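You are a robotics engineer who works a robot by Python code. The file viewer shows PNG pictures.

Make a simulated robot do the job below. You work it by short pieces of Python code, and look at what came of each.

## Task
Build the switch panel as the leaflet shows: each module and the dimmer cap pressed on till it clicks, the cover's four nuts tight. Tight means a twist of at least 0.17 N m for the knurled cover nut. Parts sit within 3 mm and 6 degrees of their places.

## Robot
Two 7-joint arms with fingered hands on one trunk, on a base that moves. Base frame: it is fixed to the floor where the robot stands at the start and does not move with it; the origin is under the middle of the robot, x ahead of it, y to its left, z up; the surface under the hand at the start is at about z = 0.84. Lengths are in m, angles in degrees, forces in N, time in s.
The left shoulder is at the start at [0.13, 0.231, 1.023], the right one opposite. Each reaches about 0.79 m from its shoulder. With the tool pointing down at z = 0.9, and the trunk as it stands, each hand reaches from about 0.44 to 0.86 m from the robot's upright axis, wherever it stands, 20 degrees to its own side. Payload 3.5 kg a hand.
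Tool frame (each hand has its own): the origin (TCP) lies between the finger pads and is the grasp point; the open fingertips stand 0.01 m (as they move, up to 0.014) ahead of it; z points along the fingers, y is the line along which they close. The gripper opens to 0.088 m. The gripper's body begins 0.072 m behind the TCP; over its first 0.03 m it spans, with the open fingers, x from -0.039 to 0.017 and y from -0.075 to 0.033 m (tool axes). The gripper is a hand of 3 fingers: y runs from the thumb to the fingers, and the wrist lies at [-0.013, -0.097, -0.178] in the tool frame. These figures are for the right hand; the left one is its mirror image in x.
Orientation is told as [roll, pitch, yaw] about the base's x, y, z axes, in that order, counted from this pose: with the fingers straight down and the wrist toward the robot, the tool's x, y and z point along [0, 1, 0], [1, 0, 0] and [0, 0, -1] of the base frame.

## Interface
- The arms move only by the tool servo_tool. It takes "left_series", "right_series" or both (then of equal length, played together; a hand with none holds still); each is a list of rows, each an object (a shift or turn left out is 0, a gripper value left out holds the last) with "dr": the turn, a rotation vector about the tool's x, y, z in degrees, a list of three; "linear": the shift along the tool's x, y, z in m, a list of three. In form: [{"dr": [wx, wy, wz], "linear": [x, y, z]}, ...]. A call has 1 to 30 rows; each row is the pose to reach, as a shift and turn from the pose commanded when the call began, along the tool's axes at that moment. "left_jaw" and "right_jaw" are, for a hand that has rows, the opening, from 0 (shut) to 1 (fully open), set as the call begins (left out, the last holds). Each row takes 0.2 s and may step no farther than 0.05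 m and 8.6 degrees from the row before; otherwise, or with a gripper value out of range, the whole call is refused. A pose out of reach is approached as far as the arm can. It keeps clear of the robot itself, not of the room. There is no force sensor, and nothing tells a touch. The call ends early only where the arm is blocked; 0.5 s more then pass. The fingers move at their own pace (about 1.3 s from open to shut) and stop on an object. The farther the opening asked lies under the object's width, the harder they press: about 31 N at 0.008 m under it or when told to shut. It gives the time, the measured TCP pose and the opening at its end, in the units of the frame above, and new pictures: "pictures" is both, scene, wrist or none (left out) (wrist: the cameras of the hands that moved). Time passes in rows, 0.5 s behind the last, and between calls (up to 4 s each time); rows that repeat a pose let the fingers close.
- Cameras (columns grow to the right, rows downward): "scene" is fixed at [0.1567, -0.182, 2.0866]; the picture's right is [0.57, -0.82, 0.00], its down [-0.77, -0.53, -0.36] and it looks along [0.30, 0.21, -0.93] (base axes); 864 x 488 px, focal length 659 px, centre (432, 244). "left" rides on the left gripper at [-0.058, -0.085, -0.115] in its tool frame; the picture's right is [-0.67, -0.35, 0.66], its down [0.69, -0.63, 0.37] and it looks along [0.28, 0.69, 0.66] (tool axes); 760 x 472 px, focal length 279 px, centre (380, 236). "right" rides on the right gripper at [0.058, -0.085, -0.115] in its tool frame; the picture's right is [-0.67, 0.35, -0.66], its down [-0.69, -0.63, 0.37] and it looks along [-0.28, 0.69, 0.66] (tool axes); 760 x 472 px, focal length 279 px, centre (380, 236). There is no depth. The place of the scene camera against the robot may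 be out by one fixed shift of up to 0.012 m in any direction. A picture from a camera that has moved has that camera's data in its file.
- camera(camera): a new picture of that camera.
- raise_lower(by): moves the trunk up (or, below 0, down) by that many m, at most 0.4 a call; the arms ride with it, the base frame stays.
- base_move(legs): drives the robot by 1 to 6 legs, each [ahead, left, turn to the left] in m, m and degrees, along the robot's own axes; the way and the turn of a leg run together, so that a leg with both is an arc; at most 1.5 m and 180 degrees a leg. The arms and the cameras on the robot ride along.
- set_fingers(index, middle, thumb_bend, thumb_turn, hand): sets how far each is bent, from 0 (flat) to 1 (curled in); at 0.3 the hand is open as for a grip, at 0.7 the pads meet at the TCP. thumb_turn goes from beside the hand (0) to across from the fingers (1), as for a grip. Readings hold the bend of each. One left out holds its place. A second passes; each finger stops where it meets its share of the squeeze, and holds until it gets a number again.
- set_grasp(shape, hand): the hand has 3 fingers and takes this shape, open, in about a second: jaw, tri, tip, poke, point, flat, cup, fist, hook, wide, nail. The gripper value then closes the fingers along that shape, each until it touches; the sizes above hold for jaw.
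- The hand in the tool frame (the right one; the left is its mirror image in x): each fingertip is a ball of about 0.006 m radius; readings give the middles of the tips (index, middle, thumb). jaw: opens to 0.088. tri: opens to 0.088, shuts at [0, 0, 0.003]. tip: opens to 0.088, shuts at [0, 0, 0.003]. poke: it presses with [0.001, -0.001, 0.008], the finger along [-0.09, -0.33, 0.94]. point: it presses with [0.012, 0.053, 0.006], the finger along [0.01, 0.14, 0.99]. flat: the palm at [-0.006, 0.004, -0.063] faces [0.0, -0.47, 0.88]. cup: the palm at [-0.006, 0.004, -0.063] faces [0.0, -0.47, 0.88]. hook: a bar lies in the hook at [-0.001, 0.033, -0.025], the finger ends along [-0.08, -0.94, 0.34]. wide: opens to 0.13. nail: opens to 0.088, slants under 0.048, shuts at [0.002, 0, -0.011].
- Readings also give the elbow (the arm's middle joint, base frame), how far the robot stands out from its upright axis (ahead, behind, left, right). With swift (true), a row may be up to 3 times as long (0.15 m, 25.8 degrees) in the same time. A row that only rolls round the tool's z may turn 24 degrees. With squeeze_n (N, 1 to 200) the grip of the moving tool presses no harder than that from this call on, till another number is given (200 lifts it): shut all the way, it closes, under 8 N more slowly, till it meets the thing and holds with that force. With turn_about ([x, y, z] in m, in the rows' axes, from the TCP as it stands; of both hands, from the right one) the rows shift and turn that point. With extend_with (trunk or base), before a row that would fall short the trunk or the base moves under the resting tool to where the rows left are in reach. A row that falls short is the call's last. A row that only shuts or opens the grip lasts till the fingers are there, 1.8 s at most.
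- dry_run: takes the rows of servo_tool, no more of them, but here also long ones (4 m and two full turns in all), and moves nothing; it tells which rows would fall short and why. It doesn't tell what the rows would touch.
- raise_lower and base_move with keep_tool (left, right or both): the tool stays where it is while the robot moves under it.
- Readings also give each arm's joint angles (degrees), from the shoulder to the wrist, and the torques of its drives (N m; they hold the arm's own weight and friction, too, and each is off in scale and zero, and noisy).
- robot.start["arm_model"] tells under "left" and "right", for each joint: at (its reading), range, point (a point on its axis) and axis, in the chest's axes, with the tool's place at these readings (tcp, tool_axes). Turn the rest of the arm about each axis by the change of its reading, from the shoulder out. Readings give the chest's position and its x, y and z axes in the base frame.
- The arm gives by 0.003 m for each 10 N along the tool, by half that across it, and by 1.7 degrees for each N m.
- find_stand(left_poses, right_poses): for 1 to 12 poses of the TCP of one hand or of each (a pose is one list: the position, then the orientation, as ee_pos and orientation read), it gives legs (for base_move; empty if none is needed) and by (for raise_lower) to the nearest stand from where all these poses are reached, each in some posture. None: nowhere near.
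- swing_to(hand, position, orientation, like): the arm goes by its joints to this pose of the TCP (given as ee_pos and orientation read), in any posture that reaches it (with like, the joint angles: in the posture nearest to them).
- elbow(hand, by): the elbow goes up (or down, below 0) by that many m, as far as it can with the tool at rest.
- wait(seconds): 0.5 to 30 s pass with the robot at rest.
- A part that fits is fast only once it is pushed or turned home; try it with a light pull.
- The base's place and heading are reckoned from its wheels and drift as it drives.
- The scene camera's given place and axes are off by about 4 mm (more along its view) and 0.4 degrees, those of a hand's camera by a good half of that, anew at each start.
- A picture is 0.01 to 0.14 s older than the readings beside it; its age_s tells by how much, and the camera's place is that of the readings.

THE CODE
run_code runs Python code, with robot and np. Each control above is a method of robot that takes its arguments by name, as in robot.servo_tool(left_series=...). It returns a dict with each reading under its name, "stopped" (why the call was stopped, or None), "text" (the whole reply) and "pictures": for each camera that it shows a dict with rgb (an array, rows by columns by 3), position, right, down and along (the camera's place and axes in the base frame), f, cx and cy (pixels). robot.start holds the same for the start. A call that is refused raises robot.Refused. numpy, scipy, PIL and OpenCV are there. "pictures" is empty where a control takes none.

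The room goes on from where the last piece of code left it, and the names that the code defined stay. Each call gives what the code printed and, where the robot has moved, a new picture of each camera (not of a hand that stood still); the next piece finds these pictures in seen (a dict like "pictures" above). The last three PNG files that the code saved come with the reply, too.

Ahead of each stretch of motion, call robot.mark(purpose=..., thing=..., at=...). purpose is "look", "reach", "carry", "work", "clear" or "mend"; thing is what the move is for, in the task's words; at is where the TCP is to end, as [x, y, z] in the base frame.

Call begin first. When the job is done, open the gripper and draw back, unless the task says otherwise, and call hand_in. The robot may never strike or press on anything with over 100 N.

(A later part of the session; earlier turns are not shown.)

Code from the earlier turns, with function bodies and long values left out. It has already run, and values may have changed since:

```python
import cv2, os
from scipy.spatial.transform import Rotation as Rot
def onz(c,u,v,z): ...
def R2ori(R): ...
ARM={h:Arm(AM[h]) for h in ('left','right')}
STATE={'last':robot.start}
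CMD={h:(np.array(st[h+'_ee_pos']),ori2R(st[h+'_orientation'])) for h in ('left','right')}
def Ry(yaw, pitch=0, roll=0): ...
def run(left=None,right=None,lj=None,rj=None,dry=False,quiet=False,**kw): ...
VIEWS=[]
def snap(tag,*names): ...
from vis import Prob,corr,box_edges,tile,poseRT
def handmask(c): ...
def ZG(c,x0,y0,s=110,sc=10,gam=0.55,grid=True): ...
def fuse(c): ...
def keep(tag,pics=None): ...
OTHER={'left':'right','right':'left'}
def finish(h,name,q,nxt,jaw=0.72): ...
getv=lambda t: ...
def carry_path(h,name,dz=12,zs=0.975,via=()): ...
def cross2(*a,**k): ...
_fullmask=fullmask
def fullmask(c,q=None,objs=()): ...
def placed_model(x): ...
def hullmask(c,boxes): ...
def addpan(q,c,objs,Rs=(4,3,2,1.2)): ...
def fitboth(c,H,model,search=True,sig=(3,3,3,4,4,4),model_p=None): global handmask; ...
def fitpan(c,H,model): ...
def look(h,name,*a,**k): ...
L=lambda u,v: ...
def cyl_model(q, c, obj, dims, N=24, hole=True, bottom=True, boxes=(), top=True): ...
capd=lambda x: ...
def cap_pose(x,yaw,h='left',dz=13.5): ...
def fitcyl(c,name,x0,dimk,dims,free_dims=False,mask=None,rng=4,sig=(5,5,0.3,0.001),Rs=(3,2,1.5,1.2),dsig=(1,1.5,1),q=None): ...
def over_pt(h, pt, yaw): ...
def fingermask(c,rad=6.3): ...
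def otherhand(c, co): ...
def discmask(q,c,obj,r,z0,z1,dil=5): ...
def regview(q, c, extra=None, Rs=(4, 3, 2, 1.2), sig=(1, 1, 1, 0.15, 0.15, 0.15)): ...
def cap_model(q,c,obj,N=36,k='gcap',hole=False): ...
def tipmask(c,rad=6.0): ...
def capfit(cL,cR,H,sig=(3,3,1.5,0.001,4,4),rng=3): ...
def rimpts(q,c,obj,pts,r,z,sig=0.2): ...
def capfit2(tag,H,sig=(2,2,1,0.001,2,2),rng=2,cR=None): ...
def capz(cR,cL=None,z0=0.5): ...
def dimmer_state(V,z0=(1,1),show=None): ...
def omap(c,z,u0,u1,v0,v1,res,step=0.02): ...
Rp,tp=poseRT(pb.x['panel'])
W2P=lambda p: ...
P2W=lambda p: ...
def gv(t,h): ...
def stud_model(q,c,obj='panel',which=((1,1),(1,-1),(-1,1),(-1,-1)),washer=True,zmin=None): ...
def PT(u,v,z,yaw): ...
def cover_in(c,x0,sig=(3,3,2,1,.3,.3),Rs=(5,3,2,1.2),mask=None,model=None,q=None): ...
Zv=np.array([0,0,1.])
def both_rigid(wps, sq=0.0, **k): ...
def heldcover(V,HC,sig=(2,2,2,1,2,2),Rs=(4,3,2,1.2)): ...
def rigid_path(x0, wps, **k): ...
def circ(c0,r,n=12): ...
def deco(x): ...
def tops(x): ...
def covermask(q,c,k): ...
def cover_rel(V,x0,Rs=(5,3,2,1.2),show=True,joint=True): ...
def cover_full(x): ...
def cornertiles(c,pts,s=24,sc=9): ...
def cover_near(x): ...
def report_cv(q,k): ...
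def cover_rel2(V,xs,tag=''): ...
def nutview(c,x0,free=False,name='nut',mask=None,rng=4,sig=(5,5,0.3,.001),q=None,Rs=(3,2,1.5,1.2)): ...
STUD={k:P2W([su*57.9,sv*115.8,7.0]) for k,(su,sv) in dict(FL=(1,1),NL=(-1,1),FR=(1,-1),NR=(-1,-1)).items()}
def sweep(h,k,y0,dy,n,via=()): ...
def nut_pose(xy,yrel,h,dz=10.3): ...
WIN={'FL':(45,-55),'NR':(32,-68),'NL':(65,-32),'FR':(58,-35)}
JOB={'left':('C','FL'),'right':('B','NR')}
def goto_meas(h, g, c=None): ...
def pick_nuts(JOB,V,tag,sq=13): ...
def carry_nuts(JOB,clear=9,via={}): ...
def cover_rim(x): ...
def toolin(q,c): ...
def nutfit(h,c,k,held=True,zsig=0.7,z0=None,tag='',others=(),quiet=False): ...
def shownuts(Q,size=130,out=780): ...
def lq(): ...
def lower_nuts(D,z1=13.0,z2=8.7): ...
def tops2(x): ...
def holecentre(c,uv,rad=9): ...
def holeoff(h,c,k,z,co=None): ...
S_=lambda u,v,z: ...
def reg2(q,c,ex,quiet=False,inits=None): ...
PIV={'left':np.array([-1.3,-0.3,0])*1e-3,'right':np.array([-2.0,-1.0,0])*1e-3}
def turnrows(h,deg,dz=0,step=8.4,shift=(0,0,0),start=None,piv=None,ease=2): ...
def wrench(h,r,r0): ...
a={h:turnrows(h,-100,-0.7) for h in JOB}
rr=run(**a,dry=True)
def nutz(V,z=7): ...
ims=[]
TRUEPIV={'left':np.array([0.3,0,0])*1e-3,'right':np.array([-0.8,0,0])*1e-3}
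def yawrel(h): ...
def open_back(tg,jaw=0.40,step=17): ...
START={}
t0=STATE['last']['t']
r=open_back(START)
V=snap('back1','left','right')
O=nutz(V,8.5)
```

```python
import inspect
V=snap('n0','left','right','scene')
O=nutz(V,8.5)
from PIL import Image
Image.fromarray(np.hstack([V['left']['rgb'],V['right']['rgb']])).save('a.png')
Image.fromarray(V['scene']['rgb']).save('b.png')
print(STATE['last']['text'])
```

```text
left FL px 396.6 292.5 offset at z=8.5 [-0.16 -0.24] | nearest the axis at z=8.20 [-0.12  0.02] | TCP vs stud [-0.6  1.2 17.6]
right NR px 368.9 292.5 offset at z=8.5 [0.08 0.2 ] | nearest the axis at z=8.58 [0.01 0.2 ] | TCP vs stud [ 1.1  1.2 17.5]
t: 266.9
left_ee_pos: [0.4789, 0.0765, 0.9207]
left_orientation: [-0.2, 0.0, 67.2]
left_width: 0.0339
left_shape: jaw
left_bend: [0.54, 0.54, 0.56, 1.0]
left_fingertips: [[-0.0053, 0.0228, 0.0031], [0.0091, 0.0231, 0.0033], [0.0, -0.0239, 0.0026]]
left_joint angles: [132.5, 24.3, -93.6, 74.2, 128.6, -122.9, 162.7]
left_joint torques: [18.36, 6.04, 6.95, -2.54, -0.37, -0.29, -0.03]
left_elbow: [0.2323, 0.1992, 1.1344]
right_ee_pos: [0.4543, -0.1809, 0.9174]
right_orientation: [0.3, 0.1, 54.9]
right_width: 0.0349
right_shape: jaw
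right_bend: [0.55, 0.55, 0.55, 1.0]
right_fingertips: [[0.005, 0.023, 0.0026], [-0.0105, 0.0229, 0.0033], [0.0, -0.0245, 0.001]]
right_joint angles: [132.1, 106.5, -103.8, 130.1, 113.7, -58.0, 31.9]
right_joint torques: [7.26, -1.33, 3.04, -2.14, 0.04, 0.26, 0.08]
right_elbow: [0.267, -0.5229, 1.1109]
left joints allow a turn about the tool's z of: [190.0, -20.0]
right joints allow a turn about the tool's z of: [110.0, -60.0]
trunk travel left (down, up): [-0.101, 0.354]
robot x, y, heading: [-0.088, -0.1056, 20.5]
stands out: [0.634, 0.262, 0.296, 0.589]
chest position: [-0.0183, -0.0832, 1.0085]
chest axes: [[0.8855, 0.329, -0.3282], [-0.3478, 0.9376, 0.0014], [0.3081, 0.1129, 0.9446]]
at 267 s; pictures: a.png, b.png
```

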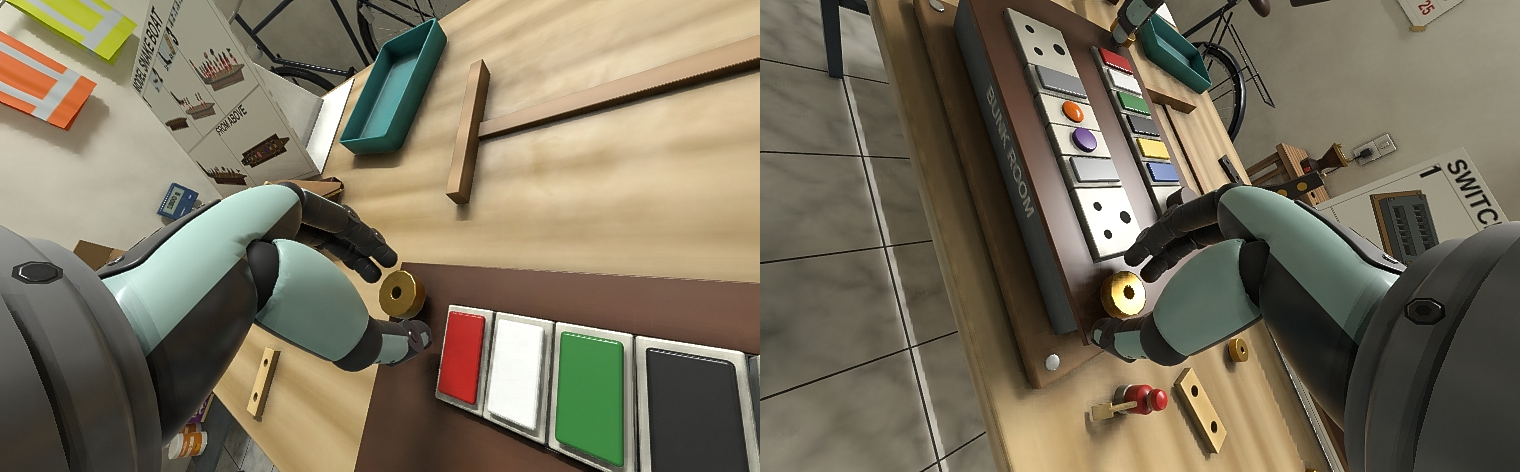

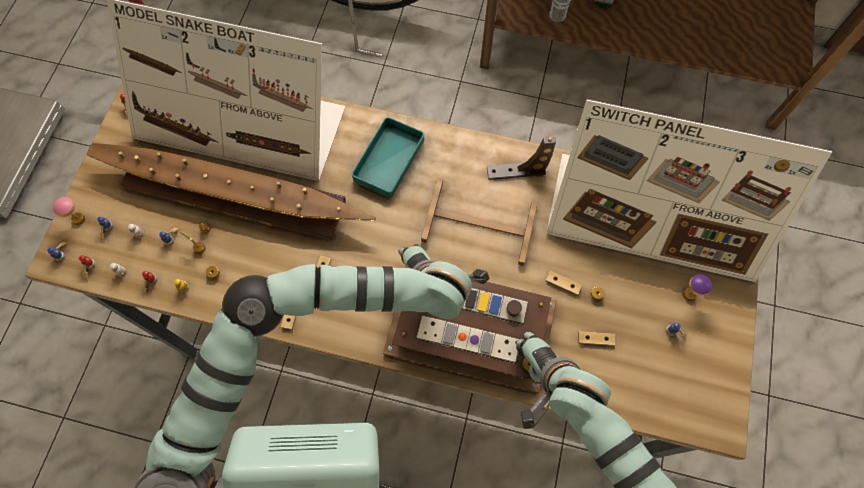

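```python
PIV=dict(TRUEPIV)
WIN['NR']=(34,-63)
def stroke(hs,dz=-1.0,sq=16,step=8.4,end={}):
    a={}
    for h in hs:
        a[h]=[CMD[h]]+turnrows(h,end.get(h,WIN[JOB[h][1]][1])-yawrel(h),dz=dz,step=step);a[h[0]+'j']=0
    robot.mark(purpose='work',thing='cover nut',at=a[h][-1][0].tolist())
    return run(**a,squeeze_n=sq)
r2=stroke(['left','right'])
for h in JOB: print(h,r2[h+'_joint torques'],r2[h+'_fingertips'],r2[h+'_width'])
V=snap('s2','left','right')
Image.fromarray(np.hstack([V['left']['rgb'],V['right']['rgb']])).save('a.png')
O=nutz(V,8)
```

```text
left t 271.2 pos [0.4788 0.0761 0.9186] ori [0.1, -0.2, -35.0] w 0.0159 err mm [-0.1  1.2 -0.1] q [100.3, 40.9, -53.6, 90.2, 103.4, -85.0, 39.1]
right t 271.2 pos [ 0.4567 -0.182   0.9181] ori [0.1, -0.1, -42.3] w 0.0166 err mm [ 1.3 -0.9  0.1] q [151.3, 74.1, -122.7, 128.4, 125.1, -110.9, 171.5]
left joints allow a turn about the tool's z of: [80.0, -120.0]
right joints allow a turn about the tool's z of: [20.0, -150.0]
left [18.56, 3.07, 7.81, 1.64, 0.38, 0.55, 0.08] [[-0.0046, 0.0144, 0.0032], [0.009, 0.0137, 0.0031], [0.0007, -0.0151, 0.0021]] 0.0159
right [10.83, -1.67, 2.81, -2.04, 0.29, -0.05, 0.02] [[0.0063, 0.0123, 0.0031], [-0.0087, 0.0132, 0.0028], [0.0001, -0.0158, 0.0023]] 0.0166
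left FL px 395.7 293.2 offset at z=8.0 [ 0.75 -0.57] | nearest the axis at z=9.05 [-0.1  -0.25] | TCP vs stud [ 0.9 -0.4 18.1]
right NR px 370.2 292.9 offset at z=8.0 [ 0.27 -0.14] | nearest the axis at z=8.10 [ 0.29 -0.05] | TCP vs stud [ 1.6 -1.4 16. ]
at 271 s; pictures: scene, right, left, a.png
```

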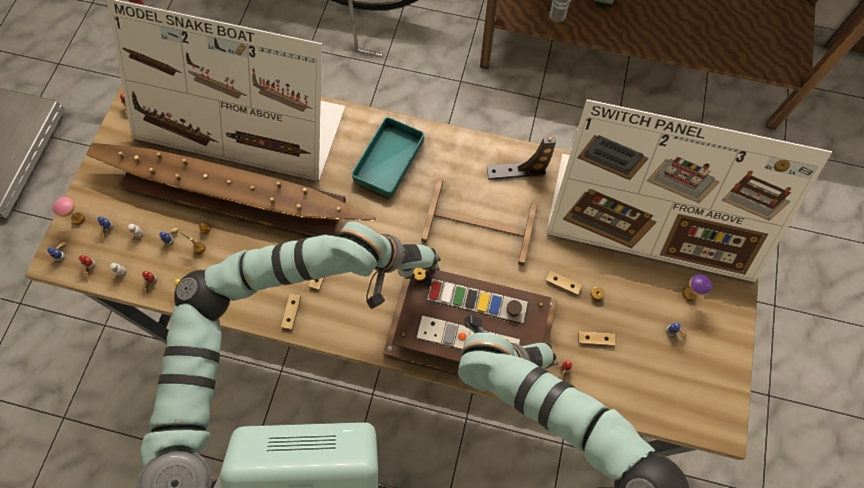

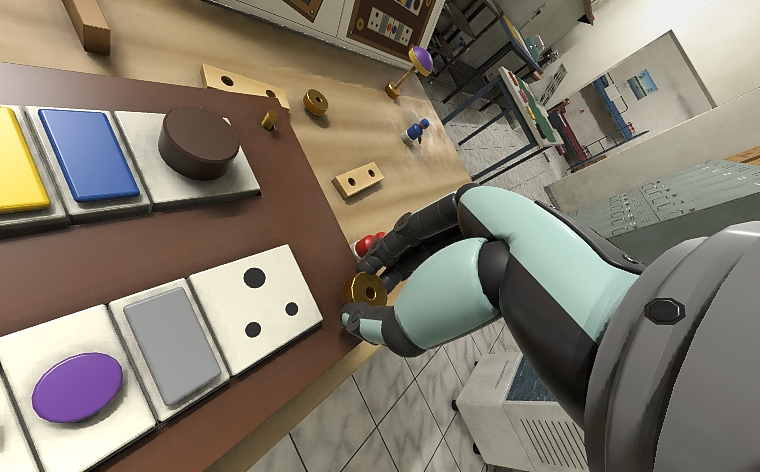

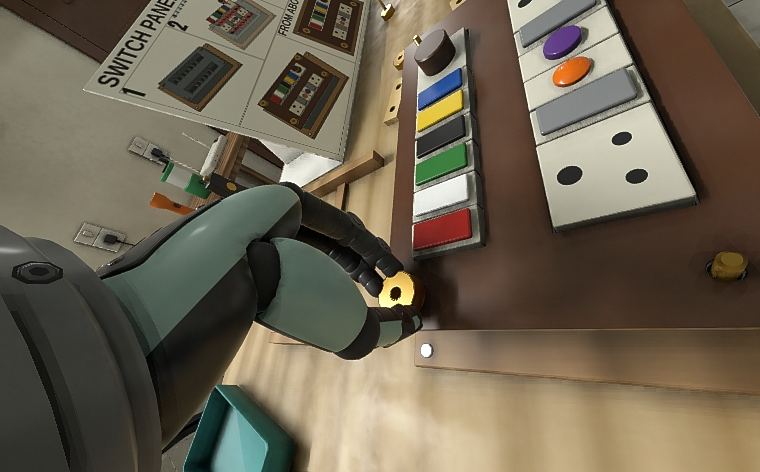

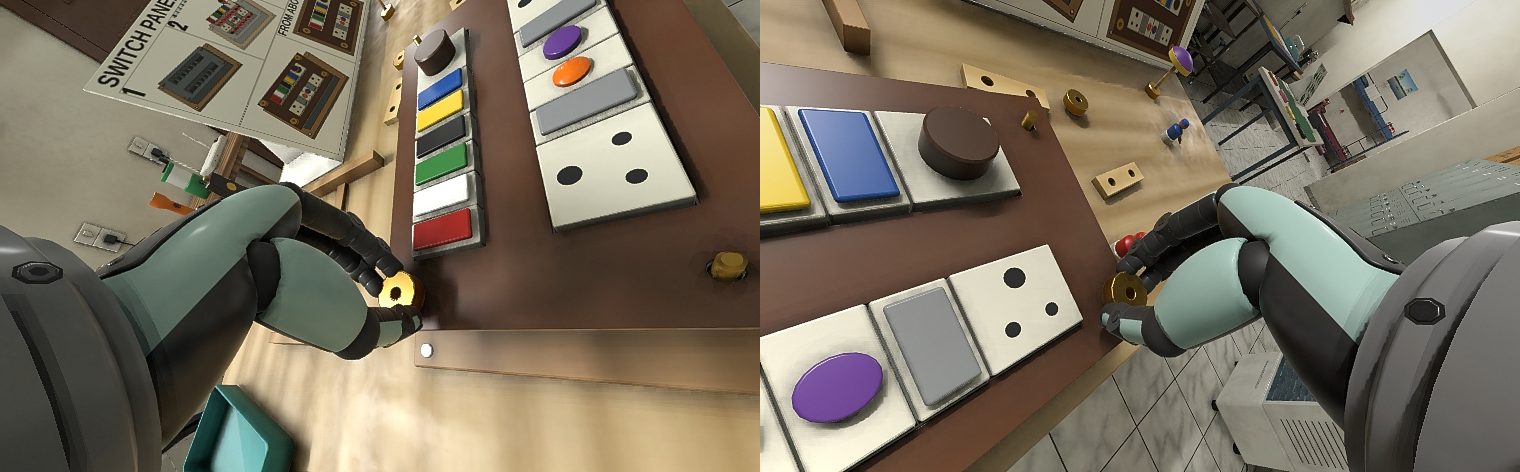

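```python
for h in JOB: START[h]=START[h]-Zv*0.0008
robot.mark(purpose='work',thing='cover nut',at=START['right'].tolist())
rb=open_back(START)
V=snap('b2','left','right')
O=nutz(V,8)
tile([ZG(V[h],(380,295),120,600) if False else Image.fromarray(V[h]['rgb'][235:355,(335 if h=='left' else 305):(455 if h=='left' else 425)]).resize((600,600),Image.BICUBIC) for h in V]).save('a.png')
```

```text
left joints allow a turn about the tool's z of: [180.0, -20.0]
right joints allow a turn about the tool's z of: [110.0, -60.0]
left FL px 395.2 292.9 offset at z=8.0 [-0.19  0.94] | nearest the axis at z=9.03 [-0.33  0.05] | TCP vs stud [-0.4  1.5 17.1]
right NR px 369.2 291.8 offset at z=8.0 [0.33 0.09] | nearest the axis at z=8.36 [0.  0.1] | TCP vs stud [ 1.4  0.8 16.5]
at 275 s; pictures: scene, right, left, a.png
```

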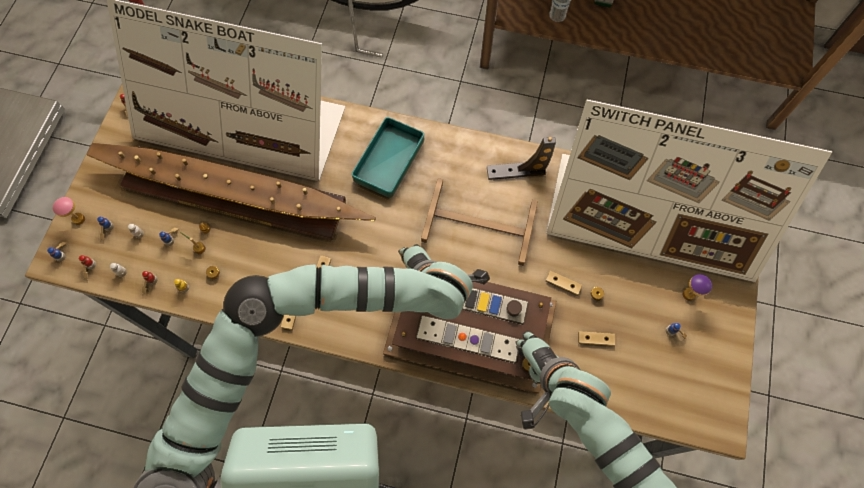

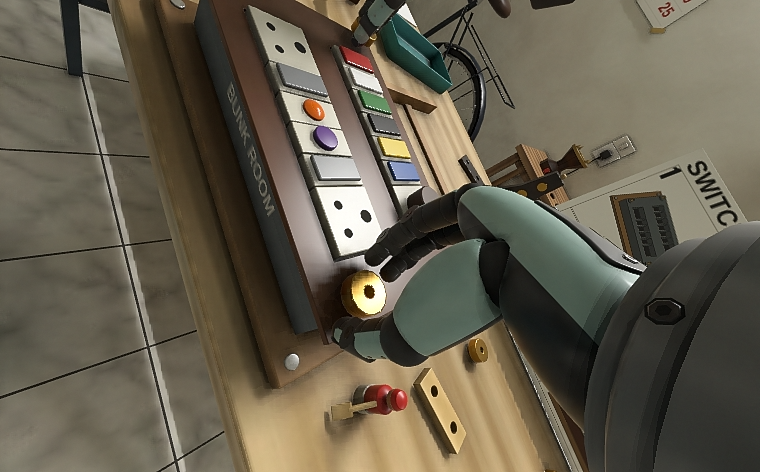

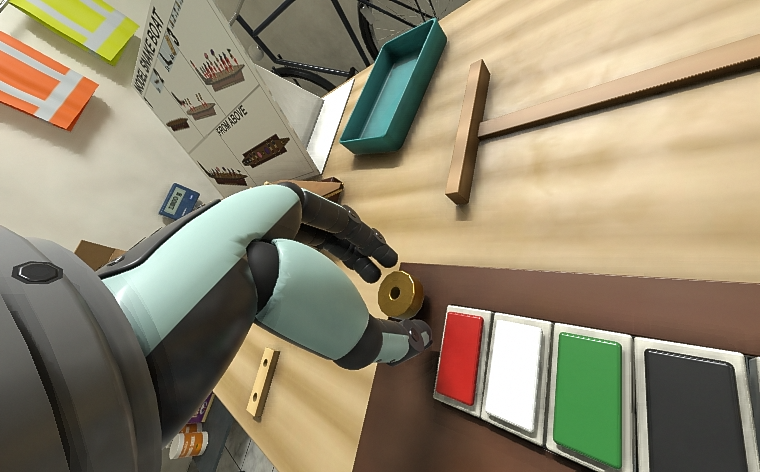

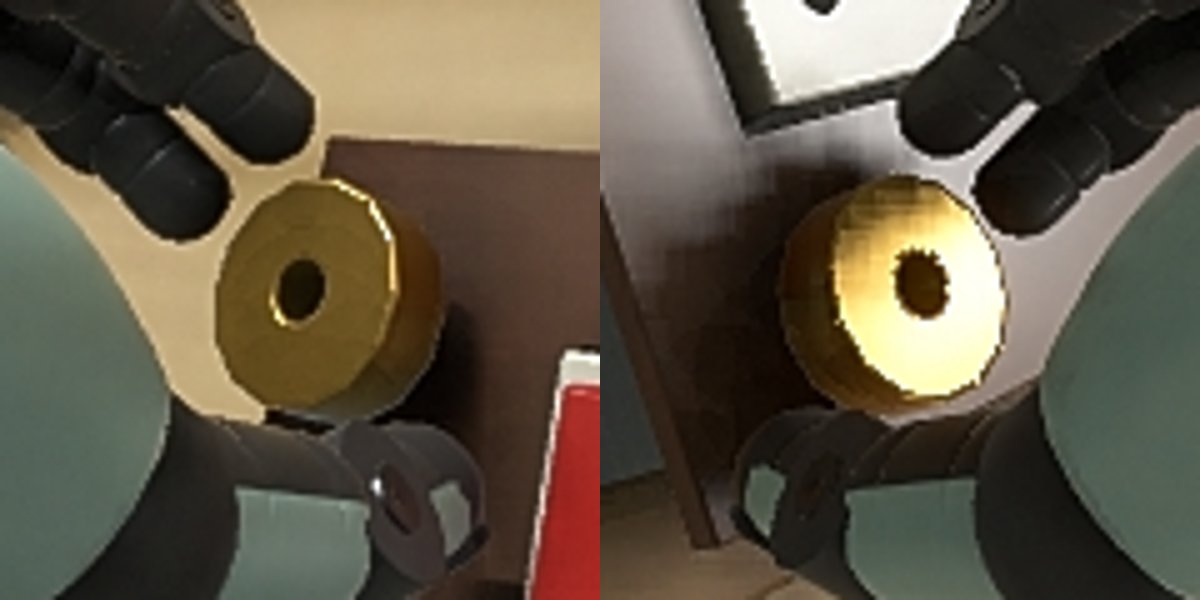

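```python
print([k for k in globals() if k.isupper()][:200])
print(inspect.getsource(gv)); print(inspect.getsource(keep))
def crop(c,h,s=50,o=500):
    u=398 if h=='left' else 366
    return Image.fromarray(c['rgb'][295-s:295+s,u-s:u+s]).resize((o,o),Image.BICUBIC)
tile([crop(gv(t,h),h) for h in ('left','right') for t in ('n0','s2','b2')]).save('a.png')
```

```text
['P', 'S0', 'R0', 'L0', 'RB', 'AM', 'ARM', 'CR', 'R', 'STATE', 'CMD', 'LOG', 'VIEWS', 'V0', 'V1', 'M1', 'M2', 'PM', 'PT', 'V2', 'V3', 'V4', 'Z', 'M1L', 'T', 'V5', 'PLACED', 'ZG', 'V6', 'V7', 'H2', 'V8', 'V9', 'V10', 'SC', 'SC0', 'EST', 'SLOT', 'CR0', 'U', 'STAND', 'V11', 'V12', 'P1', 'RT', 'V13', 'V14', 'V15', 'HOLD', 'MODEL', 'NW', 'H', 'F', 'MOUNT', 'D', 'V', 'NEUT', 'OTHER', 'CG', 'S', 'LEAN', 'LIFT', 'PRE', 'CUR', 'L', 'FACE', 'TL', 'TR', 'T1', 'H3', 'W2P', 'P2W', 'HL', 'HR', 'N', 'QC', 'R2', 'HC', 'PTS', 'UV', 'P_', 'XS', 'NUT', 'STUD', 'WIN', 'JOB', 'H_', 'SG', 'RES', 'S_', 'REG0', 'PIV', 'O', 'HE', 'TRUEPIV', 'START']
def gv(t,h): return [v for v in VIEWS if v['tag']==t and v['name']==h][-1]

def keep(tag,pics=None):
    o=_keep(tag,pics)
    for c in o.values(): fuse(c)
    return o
at 275 s; pictures: a.png
```

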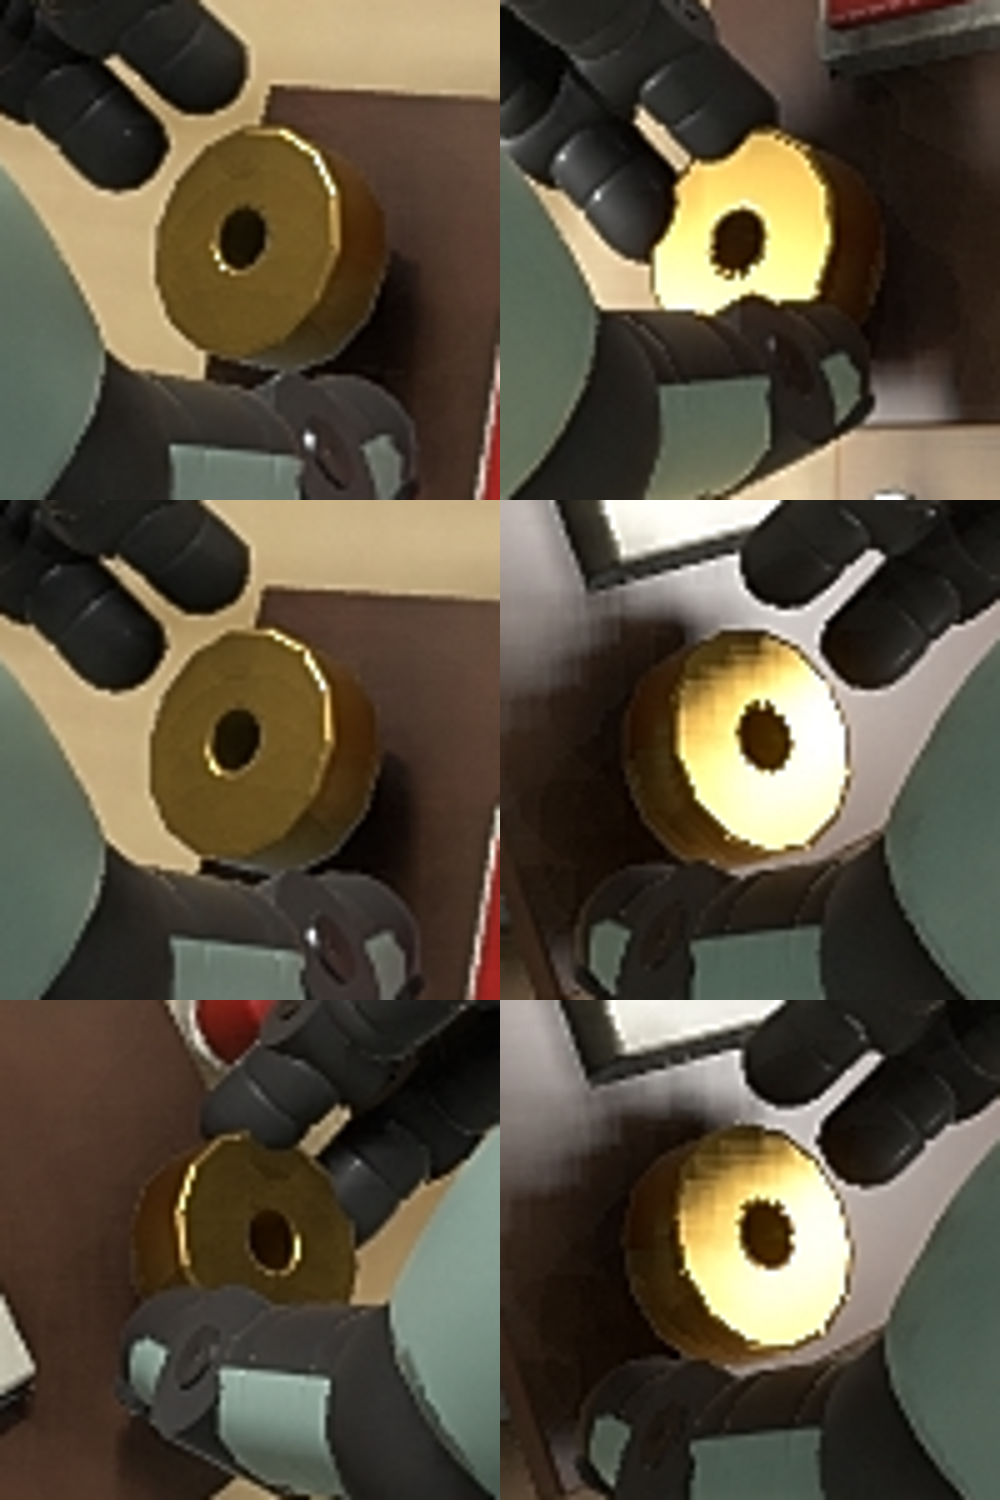

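```python
c=gv('n0','left'); print(c.keys())
def relz(h,c0,c1,z0=8.5,k=None,quiet=False):
    k=k or JOB[h][1]
    g0=cv2.cvtColor(c0['rgb'],cv2.COLOR_RGB2GRAY);g1=cv2.cvtColor(c1['rgb'],cv2.COLOR_RGB2GRAY)
    m=~(cv2.dilate((_fullmask(c0)|handmask(c0)).astype(np.uint8),np.ones((21,21),np.uint8))>0)
    u0=(372,292) if h=='right' else (395,290);yy,xx=np.mgrid[:472,:760];m&=np.hypot(xx-u0[0],yy-u0[1])>45
    pts=cv2.goodFeaturesToTrack(g0,400,0.01,5,mask=m.astype(np.uint8)).reshape(-1,2)
    X=[];P0=[]
    for u,v in pts:
        w=onz(c0,u+.5,v+.5,0.904);d=W2P(w)
        if not(abs(d[0])<0.075 and abs(d[1])<0.135) and not(abs(d[0])<75 and abs(d[1])<135 and abs(d[0])+abs(d[1])>5):
            w=onz(c0,u+.5,v+.5,0.848);d=Rp.T@(w-tp)
            if not(-0.12<d[0]<0.3 and abs(d[1])<0.5 and (w-c0['position'])@c0['along']>0): continue
        if (w-c0['position'])@c0['along']<=0 or np.linalg.norm(w-c0['position'])>0.45: continue
        X.append(w);P0.append((u,v))
    X=np.array(X);P0=np.array(P0,np.float32)
    P1,st,err=cv2.calcOpticalFlowPyrLK(g0,g1,P0,None,winSize=(13,13),maxLevel=2,criteria=(3,50,0.001));ok=st.ravel()>0
    X,P1=X[ok],P1[ok]+.5
    Rc=np.array([c0['right'],c0['down'],c0['along']]);pc=np.array(c0['position'])
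    def cam(x):
        R=Rc@Rot.from_rotvec(np.radians(x[3:])).as_matrix().T;o=dict(c0);o.update(position=pc+x[:3]*1e-3,right=R[0],down=R[1],along=R[2]);return o,R
    def res(x):
        o,R=cam(x);Y=(X-o['position'])@R.T;return np.r_[(Y[:,:2]/Y[:,2:]*c0['f']+[c0['cx'],c0['cy']]-P1).ravel(),x[3:]*0.3]
    from scipy.optimize import least_squares
    s=least_squares(res,np.zeros(6),loss='cauchy',f_scale=0.12);cc,_=cam(s.x)
    a=holecentre(c0,u0);b=holecentre(c1,u0);zz=STUD[k][2]+(z0+9.6)*1e-3;w0=onz(c0,a[0],a[1],zz)
    f=lambda dz:(onz(cc,b[0],b[1],zz+dz*1e-3)-w0)[:2]*1e3
    o=f(0);sl=f(1)-o;dz=-(o@sl)/(sl@sl)
    if not quiet: print(h,c0['tag'],'->',c1['tag'],'n',len(X),'med res %.2f'%np.median(abs(s.fun)),'cam',s.x.round(2),'nut dz %.2f'%dz,'side',f(dz).round(2))
    return dz
for h in JOB: relz(h,gv('n0',h),gv('b2',h))
print([ (v['tag'],v['name']) for v in VIEWS[-26:]])
```

```text
dict_keys(['position', 'right', 'down', 'along', 'f', 'cx', 'cy', 'age_s', 'rgb', 'name', 'tag', 'tcp', 'tips', 'fused', '_g'])
left n0 -> b2 n 157 med res 0.31 cam [ 0.36 -0.51 -1.13  0.17 -0.1   0.05] nut dz -0.28 side [0.01 0.  ]
right n0 -> b2 n 205 med res 0.12 cam [-0.03 -0.2  -1.41 -0.15 -0.26  0.18] nut dz -0.27 side [ 0.02 -0.05]
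[('hovnut1', 'left'), ('hovnut1', 'right'), ('onnut1', 'left'), ('onnut1', 'right'), ('onnut1b', 'left'), ('onnut1b', 'right'), ('onnut1c', 'left'), ('onnut1c', 'right'), ('onnut1d', 'left'), ('onnut1d', 'right'), ('onnut1e', 'left'), ('onnut1e', 'right'), ('sc258', 'scene'), ('thr1', 'left'), ('thr1', 'right'), ('turn1', 'left'), ('turn1', 'right'), ('back1', 'left'), ('back1', 'right'), ('n0', 'left'), ('n0', 'right'), ('n0', 'scene'), ('s2', 'left'), ('s2', 'right'), ('b2', 'left'), ('b2', 'right')]
at 275 s; pictures: none, as the robot has not moved
```

```python
def stroke(hs,dz=-0.5,sq=14,step=15,end={},pictures=None):
    robot.mark(purpose='work',thing='cover nut',at=CMD[hs[0]][0].tolist())
    for kw in (dict(dz=dz),dict(piv=np.zeros(3))):
        a={}
        for h in hs:
            a[h]=[CMD[h]]+turnrows(h,end.get(h,WIN[JOB[h][1]][1])-yawrel(h),step=step,**kw);a[h[0]+'j']=0
        try:
            return run(**a,squeeze_n=sq,quiet=True,**({'pictures':pictures} if pictures else {}))
        except robot.Refused as e: print('refused',str(e)[:150])
def open_back(tg,jaw=0.40,step=20,**kw):
    a={}
    for h,pt in tg.items():
        p,R=CMD[h];Rg_=Ry(21+yawrel(h),0,0);deg=WIN[JOB[h][1]][0]-yawrel(h)
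        a[h]=[(p,R),(np.array(pt),Rg_)]+turnrows(h,deg,start=(np.array(pt),Rg_),piv=np.zeros(3),step=step);a[h[0]+'j']=jaw
    return run(**a,quiet=True,**kw)
ZN={'left':8.0,'right':8.3};REF={h:gv('b2',h) for h in JOB};CNT=[2];HIST=[]
import io,contextlib
def cycle(hs,sq=14):
    CNT[0]+=1;i=CNT[0]
    with contextlib.redirect_stdout(io.StringIO()) as f_:
        r=stroke(hs,sq=sq)
        for h in hs: START[h]=START[h]-Zv*0.00028
        rb=open_back({h:START[h] for h in hs},pictures='wrist')
    txt=[l for l in f_.getvalue().split('\n') if l and 'joints allow' not in l]
    if txt: print(txt)
    V=keep('b%d'%i,rb['pictures']);out={}
    for h in hs:
        dz=relz(h,REF[h],V[h],ZN[h],quiet=True);ZN[h]+=dz;REF[h]=V[h];out[h]=dz;HIST.append((i,h,r,dz))
        print(i,h,'t',rb['t'],'dz %.2f z %.2f'%(dz,ZN[h]),'yaw',r[h+'_orientation'],'w',r[h+'_width'],'tau',r[h+'_joint torques'][3:],'tips x',[round(t[0]*1e3,1) for t in r[h+'_fingertips']],'err',((np.array(rb[h+'_ee_pos'])-START[h])*1e3).round(1))
    return out,r
for _ in range(2):
    o,r=cycle(['left','right'])
    if max(o.values())>-0.16 or r['stopped']: break
tile([crop(REF[h],h) for h in JOB]).save('a.png')
```

```text
3 left t 281.6 dz -0.33 z 7.67 yaw [0.0, -0.1, -35.0] w 0.0167 tau [1.29, -0.04, 0.38, 0.04] tips x [-4.7, 9.7, 0.2] err [ 0.3 -1.1 -1.4]
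3 right t 281.6 dz -0.22 z 8.08 yaw [-0.1, 0.1, -42.2] w 0.018 tau [-3.02, -0.12, -0.16, 0.0] tips x [5.5, -8.9, -0.5] err [-0.5 -0.2 -0.7]
4 left t 288.2 dz -0.15 z 7.52 yaw [0.1, -0.3, -35.0] w 0.0149 tau [0.57, -0.04, -0.05, -0.02] tips x [-5.8, 9.5, -0.6] err [-0.1  0.4 -0.4]
4 right t 288.2 dz -0.31 z 7.77 yaw [0.0, 0.0, -42.2] w 0.0166 tau [-2.0, 0.42, -0.35, -0.04] tips x [5.7, -8.5, 0.6] err [ 0.4 -1.3 -1. ]
at 288 s; pictures: scene, a.png
```

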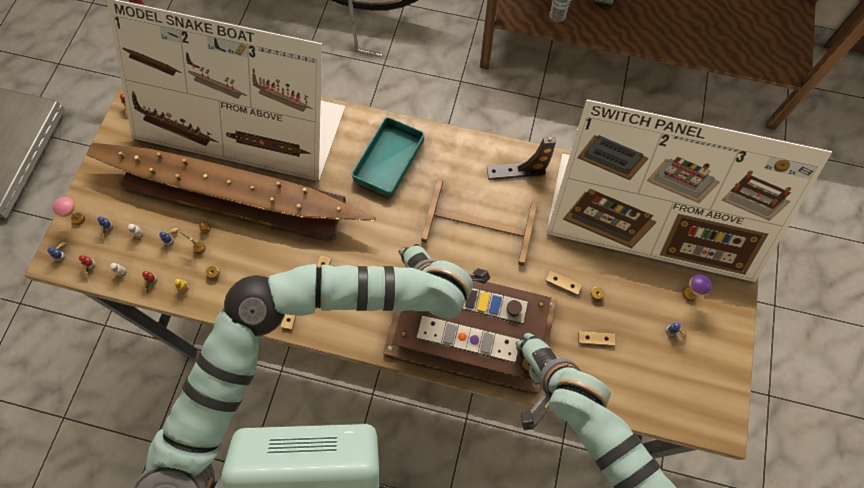

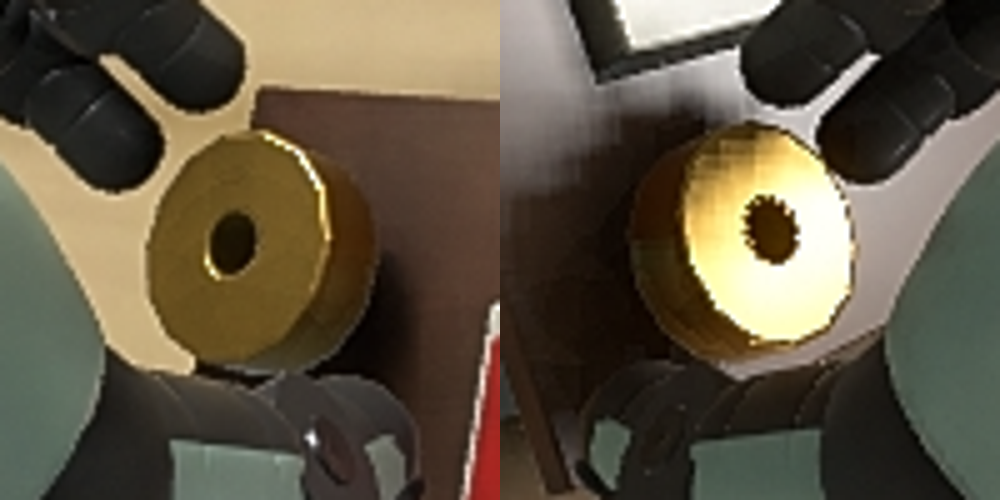

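```python
for h in JOB:
    relz(h,gv('b2',h),gv('b4',h));relz(h,gv('n0',h),gv('b4',h));relz(h,gv('b3',h),gv('b4',h));relz(h,gv('b4',h),gv('b3',h))
V=snap('b4s','left','right')
for h in JOB: relz(h,gv('b3',h),V[h]);relz(h,gv('b2',h),V[h])
O=nutz(V,7.5)
for i,h,r,dz in HIST: print(i,h,r[h+'_joint torques'],r[h+'_fingertips'],r[h+'_bend'])
tile([crop(gv(t,h),h,30,360) for h in JOB for t in ('n0','b2','b3','b4')]).save('a.png')
```

```text
left b2 -> b4 n 153 med res 0.67 cam [ 1.43 -0.21 -0.5  -0.04  0.48 -0.05] nut dz -0.57 side [0.11 0.03]
left n0 -> b4 n 157 med res 0.28 cam [ 1.74 -0.36 -1.39 -0.01  0.3   0.08] nut dz -0.80 side [0.1  0.02]
left b3 -> b4 n 157 med res 0.45 cam [ 1.33  0.95  0.9  -0.24  0.34  0.04] nut dz -0.14 side [0.04 0.01]
left b4 -> b3 n 155 med res 0.35 cam [-1.37 -0.98 -0.85  0.25 -0.35 -0.04] nut dz 0.19 side [-0.05 -0.01]
right b2 -> b4 n 203 med res 0.09 cam [-1.16 -0.7  -0.58  0.12 -0.14 -0.03] nut dz -0.49 side [ 0. -0.]
right n0 -> b4 n 205 med res 0.13 cam [-1.15 -0.83 -1.99 -0.03 -0.39  0.13] nut dz -0.75 side [ 0.01 -0.02]
right b3 -> b4 n 207 med res 0.13 cam [-0.75 -0.53 -0.84  0.07 -0.12  0.15] nut dz -0.32 side [ 0.02 -0.04]
right b4 -> b3 n 209 med res 0.12 cam [ 0.74  0.54  0.82 -0.06  0.11 -0.15] nut dz 0.32 side [-0.03  0.07]
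left b3 -> b4s n 157 med res 0.42 cam [ 1.32  0.95  0.9  -0.24  0.33  0.04] nut dz -0.14 side [0.05 0.01]
left b2 -> b4s n 153 med res 0.69 cam [ 1.62 -0.38 -0.58  0.03  0.56 -0.05] nut dz -0.52 side [0.14 0.03]
right b3 -> b4s n 207 med res 0.11 cam [-0.74 -0.52 -0.84  0.07 -0.12  0.15] nut dz -0.30 side [ 0.01 -0.04]
right b2 -> b4s n 203 med res 0.10 cam [-1.15 -0.72 -0.55  0.12 -0.13 -0.03] nut dz -0.50 side [ 0.01 -0.01]
left FL px 394.7 293.4 offset at z=7.5 [-0.19  0.93] | nearest the axis at z=8.52 [-0.32  0.05] | TCP vs stud [-0.1  1.2 16.6]
right NR px 370.2 291.1 offset at z=7.5 [0.38 0.18] | nearest the axis at z=7.92 [0.01 0.19] | TCP vs stud [ 0.4  0.7 16.2]
3 left [18.65, 4.2, 8.4, 1.29, -0.04, 0.38, 0.04] [[-0.0047, 0.0141, 0.0034], [0.0097, 0.0136, 0.0037], [0.0002, -0.0153, 0.0034]] [0.63, 0.63, 0.62, 1.0]
3 right [10.47, -1.46, 2.92, -3.02, -0.12, -0.16, 0.0] [[0.0055, 0.013, 0.0031], [-0.0089, 0.0131, 0.0022], [-0.0005, -0.0161, 0.0019]] [0.63, 0.63, 0.6, 1.0]
4 left [18.98, 4.59, 7.39, 0.57, -0.04, -0.05, -0.02] [[-0.0058, 0.0141, 0.0038], [0.0095, 0.014, 0.0028], [-0.0006, -0.015, 0.0016]] [0.62, 0.63, 0.63, 1.0]
4 right [10.74, -0.91, 2.01, -2.0, 0.42, -0.35, -0.04] [[0.0057, 0.0133, 0.0032], [-0.0085, 0.0125, 0.003], [0.0006, -0.0158, 0.002]] [0.63, 0.63, 0.61, 1.0]
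at 288 s; pictures: a.png
```

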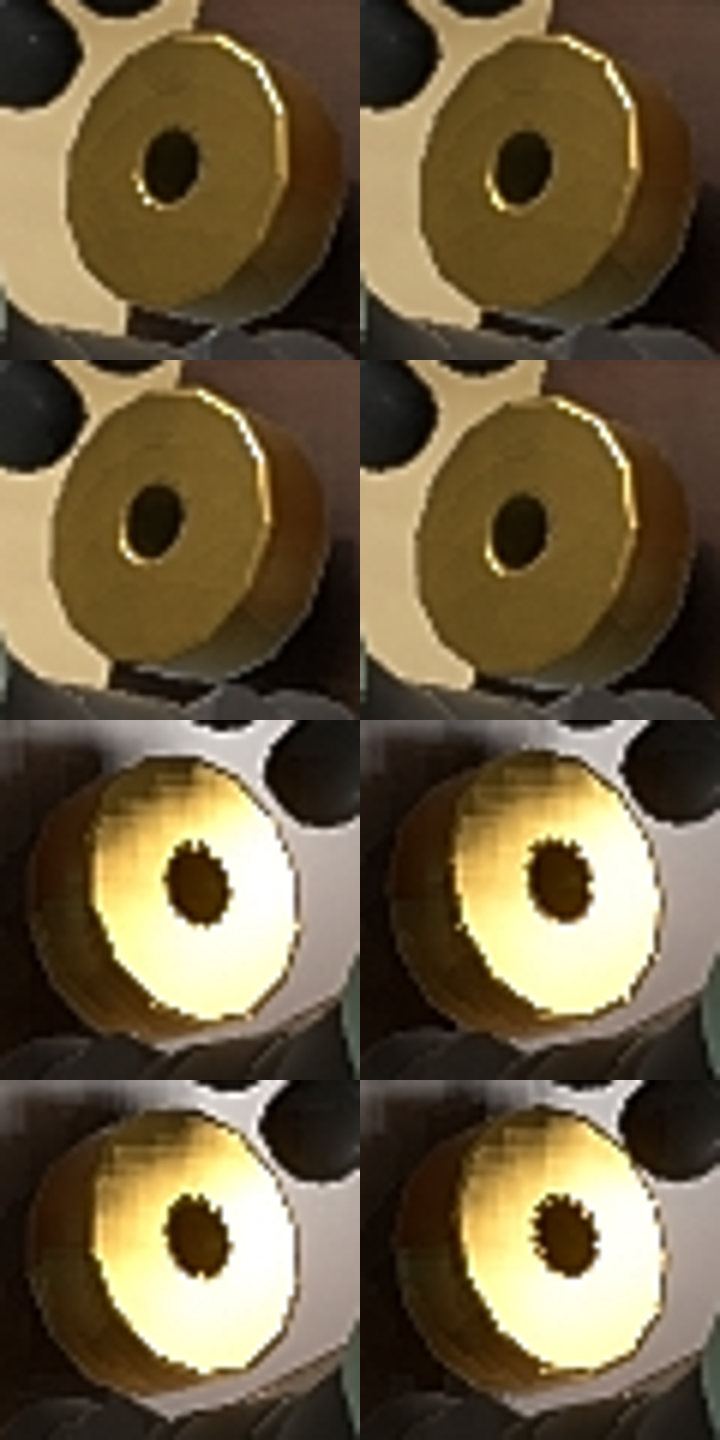

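```python
def spin(n,hs,sq=14):
    prev={h:-0.27 for h in hs}
    for _ in range(n):
        o,r=cycle(hs,sq)
        if r['stopped'] or any(o[h]>-0.1 or o[h]+prev[h]>-0.36 for h in hs): print('stop');break
        prev=o
    tile([crop(REF[h],h) for h in hs]).save('a.png')
spin(4,['left','right'])
```

```text
5 left t 294.6 dz -0.29 z 7.23 yaw [0.0, -0.3, -35.1] w 0.0167 tau [0.79, -0.16, 0.56, 0.04] tips x [-3.8, 10.3, -0.9] err [ 0.2  0.2 -1.1]
5 right t 294.6 dz -0.19 z 7.57 yaw [0.2, -0.2, -42.0] w 0.0166 tau [-1.8, 0.61, -0.21, -0.02] tips x [4.5, -9.9, 0.9] err [-0.6  0.2 -2.1]
6 left t 301.1 dz -0.21 z 7.01 yaw [-0.4, -0.2, -35.2] w 0.0139 tau [1.45, 0.25, 0.25, 0.05] tips x [-3.5, 8.4, -0.1] err [ 0.6  1.1 -0.8]
6 right t 301.1 dz -0.29 z 7.28 yaw [0.2, -0.2, -42.2] w 0.0156 tau [-2.64, 0.11, -0.57, 0.03] tips x [5.5, -8.8, 0.8] err [-0.5 -0.4 -1.5]
7 left t 307.5 dz 0.12 z 7.13 yaw [-0.1, -0.2, -34.9] w 0.0175 tau [1.73, 0.17, 0.57, 0.08] tips x [-5.5, 10.1, -0.8] err [-0.3  2.2 -0.4]
7 right t 307.5 dz -0.29 z 6.99 yaw [-0.1, -0.3, -42.1] w 0.016 tau [-2.1, 0.34, -0.46, -0.02] tips x [5.1, -9.4, 0.0] err [ 0.5 -1.7 -1.3]
stop
at 307 s; pictures: scene, a.png
```

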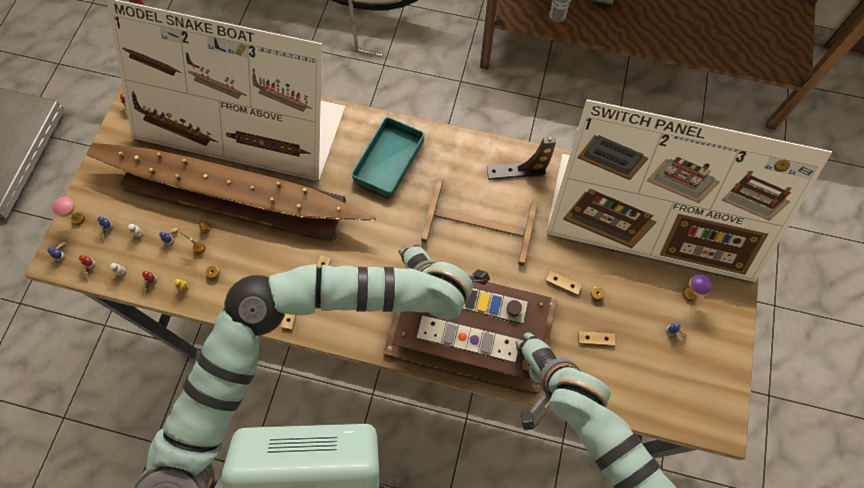

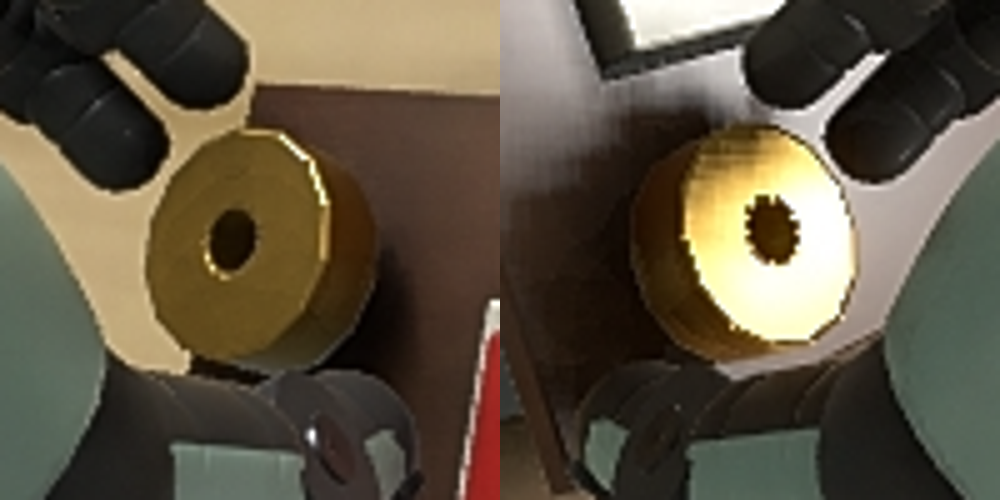

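```python
from scipy.optimize import least_squares
from scipy.ndimage import map_coordinates,gaussian_filter
def relz2(h,c0,c1,z0=7.5,k=None,quiet=False):
    k=k or JOB[h][1]
    G=lambda c,s:gaussian_filter(np.log(c['rgb'].astype(np.float32).mean(2)+25),s)
    m=~(cv2.dilate((_fullmask(c0)|handmask(c0)).astype(np.uint8),np.ones((15,15),np.uint8))>0)
    u0=(372,292) if h=='right' else (395,290);yy,xx=np.mgrid[:472,:760];rr=np.hypot(xx-u0[0],yy-u0[1]);m&=(rr>32)&(rr<260);m[:8]=m[-8:]=False;m[:,:8]=m[:,-8:]=False
    g0=G(c0,1.0);gm=np.hypot(*np.gradient(g0));m&=gm>0.04
    v,u=np.nonzero(m);Rc=np.array([c0['right'],c0['down'],c0['along']]);pc=np.array(c0['position'])
    d=np.c_[(u+.5-c0['cx'])/c0['f'],(v+.5-c0['cy'])/c0['f'],np.ones(len(u))]@Rc
    X=pc+d*((0.9006-pc[2])/d[:,2])[:,None];L=(X-tp)@Rp;ok=(d[:,2]<0)&(abs(L[:,0])<0.0745)&(abs(L[:,1])<0.1325)
    zz=np.where((abs(L[:,0])<0.06)&(abs(L[:,1])<0.11),0.906,0.9006);X=pc+d*((zz-pc[2])/d[:,2])[:,None];X,u,v=X[ok],u[ok],v[ok]
    def cam(x):
        R=Rc@Rot.from_rotvec(np.radians(x[3:6])).as_matrix().T;o=dict(c0);o.update(position=pc+x[:3]*1e-3,right=R[0],down=R[1],along=R[2]);return o,R
    x=np.zeros(7)
    for s in (3.0,1.6,1.0):
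        a=G(c0,s)[v,u];g1=G(c1,s)
        def res(x):
            o,R=cam(x);Y=(X-o['position'])@R.T;p=Y[:,:2]/Y[:,2:]*c0['f']+[c0['cx']-.5,c0['cy']-.5]
            return np.r_[map_coordinates(g1,[p[:,1],p[:,0]],order=1,mode='nearest')-a-x[6],x[3:6]*0.05]
        x=least_squares(res,x,loss='soft_l1',f_scale=0.03,diff_step=None,x_scale=[1,1,1,.3,.3,.3,.05],max_nfev=12,jac=lambda x:np.array([(res(x+e)-res(x-e))/(2*e.sum()) for e in np.diag([.05,.05,.05,.02,.02,.02,.01])]).T).x
    cc,_=cam(x)
    # nut shift by aligning its own patch
    t0=G(c0,0.8);t1=G(c1,0.8);a=holecentre(c0,u0);b=holecentre(c1,u0)
    mv,mu=np.nonzero(np.hypot(xx+.5-a[0],yy+.5-a[1])<9)
    s2=least_squares(lambda y:map_coordinates(t1,[mv+y[1],mu+y[0]],order=3)-t0[mv,mu]-y[2],[b[0]-a[0],b[1]-a[1],0],loss='soft_l1',f_scale=0.05).x
    b=(a[0]+s2[0],a[1]+s2[1]);zz=STUD[k][2]+(z0+9.6)*1e-3;w0=onz(c0,a[0],a[1],zz)
    f=lambda dz:(onz(cc,b[0],b[1],zz+dz*1e-3)-w0)[:2]*1e3
    o=f(0);sl=f(1)-o;dz=-(o@sl)/(sl@sl)
    if not quiet: print(h,c0['tag'],'->',c1['tag'],'n',len(X),'cam',x.round(2),'nut dz %.2f'%dz,'side',f(dz).round(2))
    return dz
import time;t_=time.time()
for h in JOB:
    T_=['n0','b2','b3','b4','b5','b6','b7']
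    for a,b in zip(T_,T_[1:]): relz2(h,gv(a,h),gv(b,h))
    relz2(h,gv('n0',h),gv('b7',h))
print(time.time()-t_)
tile([crop(gv(t,'left'),'left',40,480) for t in ('b4','b5','b6','b7')]).save('a.png')
```

```text
left n0 -> b2 n 10404 cam [ 0.43 -0.79 -1.22  0.29 -0.08  0.05 -0.02] nut dz -0.17 side [0.01 0.  ]
left b2 -> b3 n 10428 cam [-0.15 -0.57 -0.9  -0.05 -0.01  0.01  0.05] nut dz -0.29 side [0.01 0.  ]
left b3 -> b4 n 10494 cam [ 1.46  0.92  0.77 -0.23  0.39  0.02 -0.03] nut dz -0.26 side [0.06 0.01]
left b4 -> b5 n 10409 cam [-1.49  0.4  -1.02  0.01 -0.25 -0.32  0.01] nut dz -0.23 side [-0.09 -0.02]
left b5 -> b6 n 10396 cam [ 0.45 -1.1   0.02  0.23  0.05  0.31 -0.04] nut dz -0.34 side [0.02 0.  ]
left b6 -> b7 n 10526 cam [-0.06  0.16 -1.33  0.28 -0.12 -0.02 -0.  ] nut dz -0.19 side [-0.01 -0.  ]
left n0 -> b7 n 10404 cam [ 0.79 -0.89 -3.75  0.49  0.05  0.07 -0.03] nut dz -1.50 side [-0.01 -0.  ]
right n0 -> b2 n 11657 cam [-0.02 -0.14 -1.47 -0.13 -0.28  0.16 -0.05] nut dz -0.22 side [ 0.   -0.01]
right b2 -> b3 n 11601 cam [-0.46 -0.09 -0.01  0.08 -0.06 -0.18  0.05] nut dz -0.31 side [-0.07  0.2 ]
right b3 -> b4 n 11643 cam [-0.88 -0.41 -0.63  0.02 -0.14  0.11 -0.05] nut dz -0.17 side [ 0.02 -0.06]
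right b4 -> b5 n 11464 cam [-0.12  0.59  0.37 -0.13  0.19 -0.07 -0.05] nut dz -0.20 side [ 0.02 -0.05]
right b5 -> b6 n 11473 cam [-0.01  0.12 -0.23 -0.04  0.05 -0.02 -0.  ] nut dz -0.25 side [ 0.03 -0.08]
right b6 -> b7 n 11507 cam [ 0.39 -0.93 -0.74  0.14 -0.12  0.26  0.08] nut dz -0.29 side [-0.04  0.11]
right n0 -> b7 n 11657 cam [-0.99 -1.   -2.62 -0.06 -0.32  0.28 -0.01] nut dz -1.42 side [ 0.01 -0.02]
23.768937349319458
at 307 s; pictures: a.png
```

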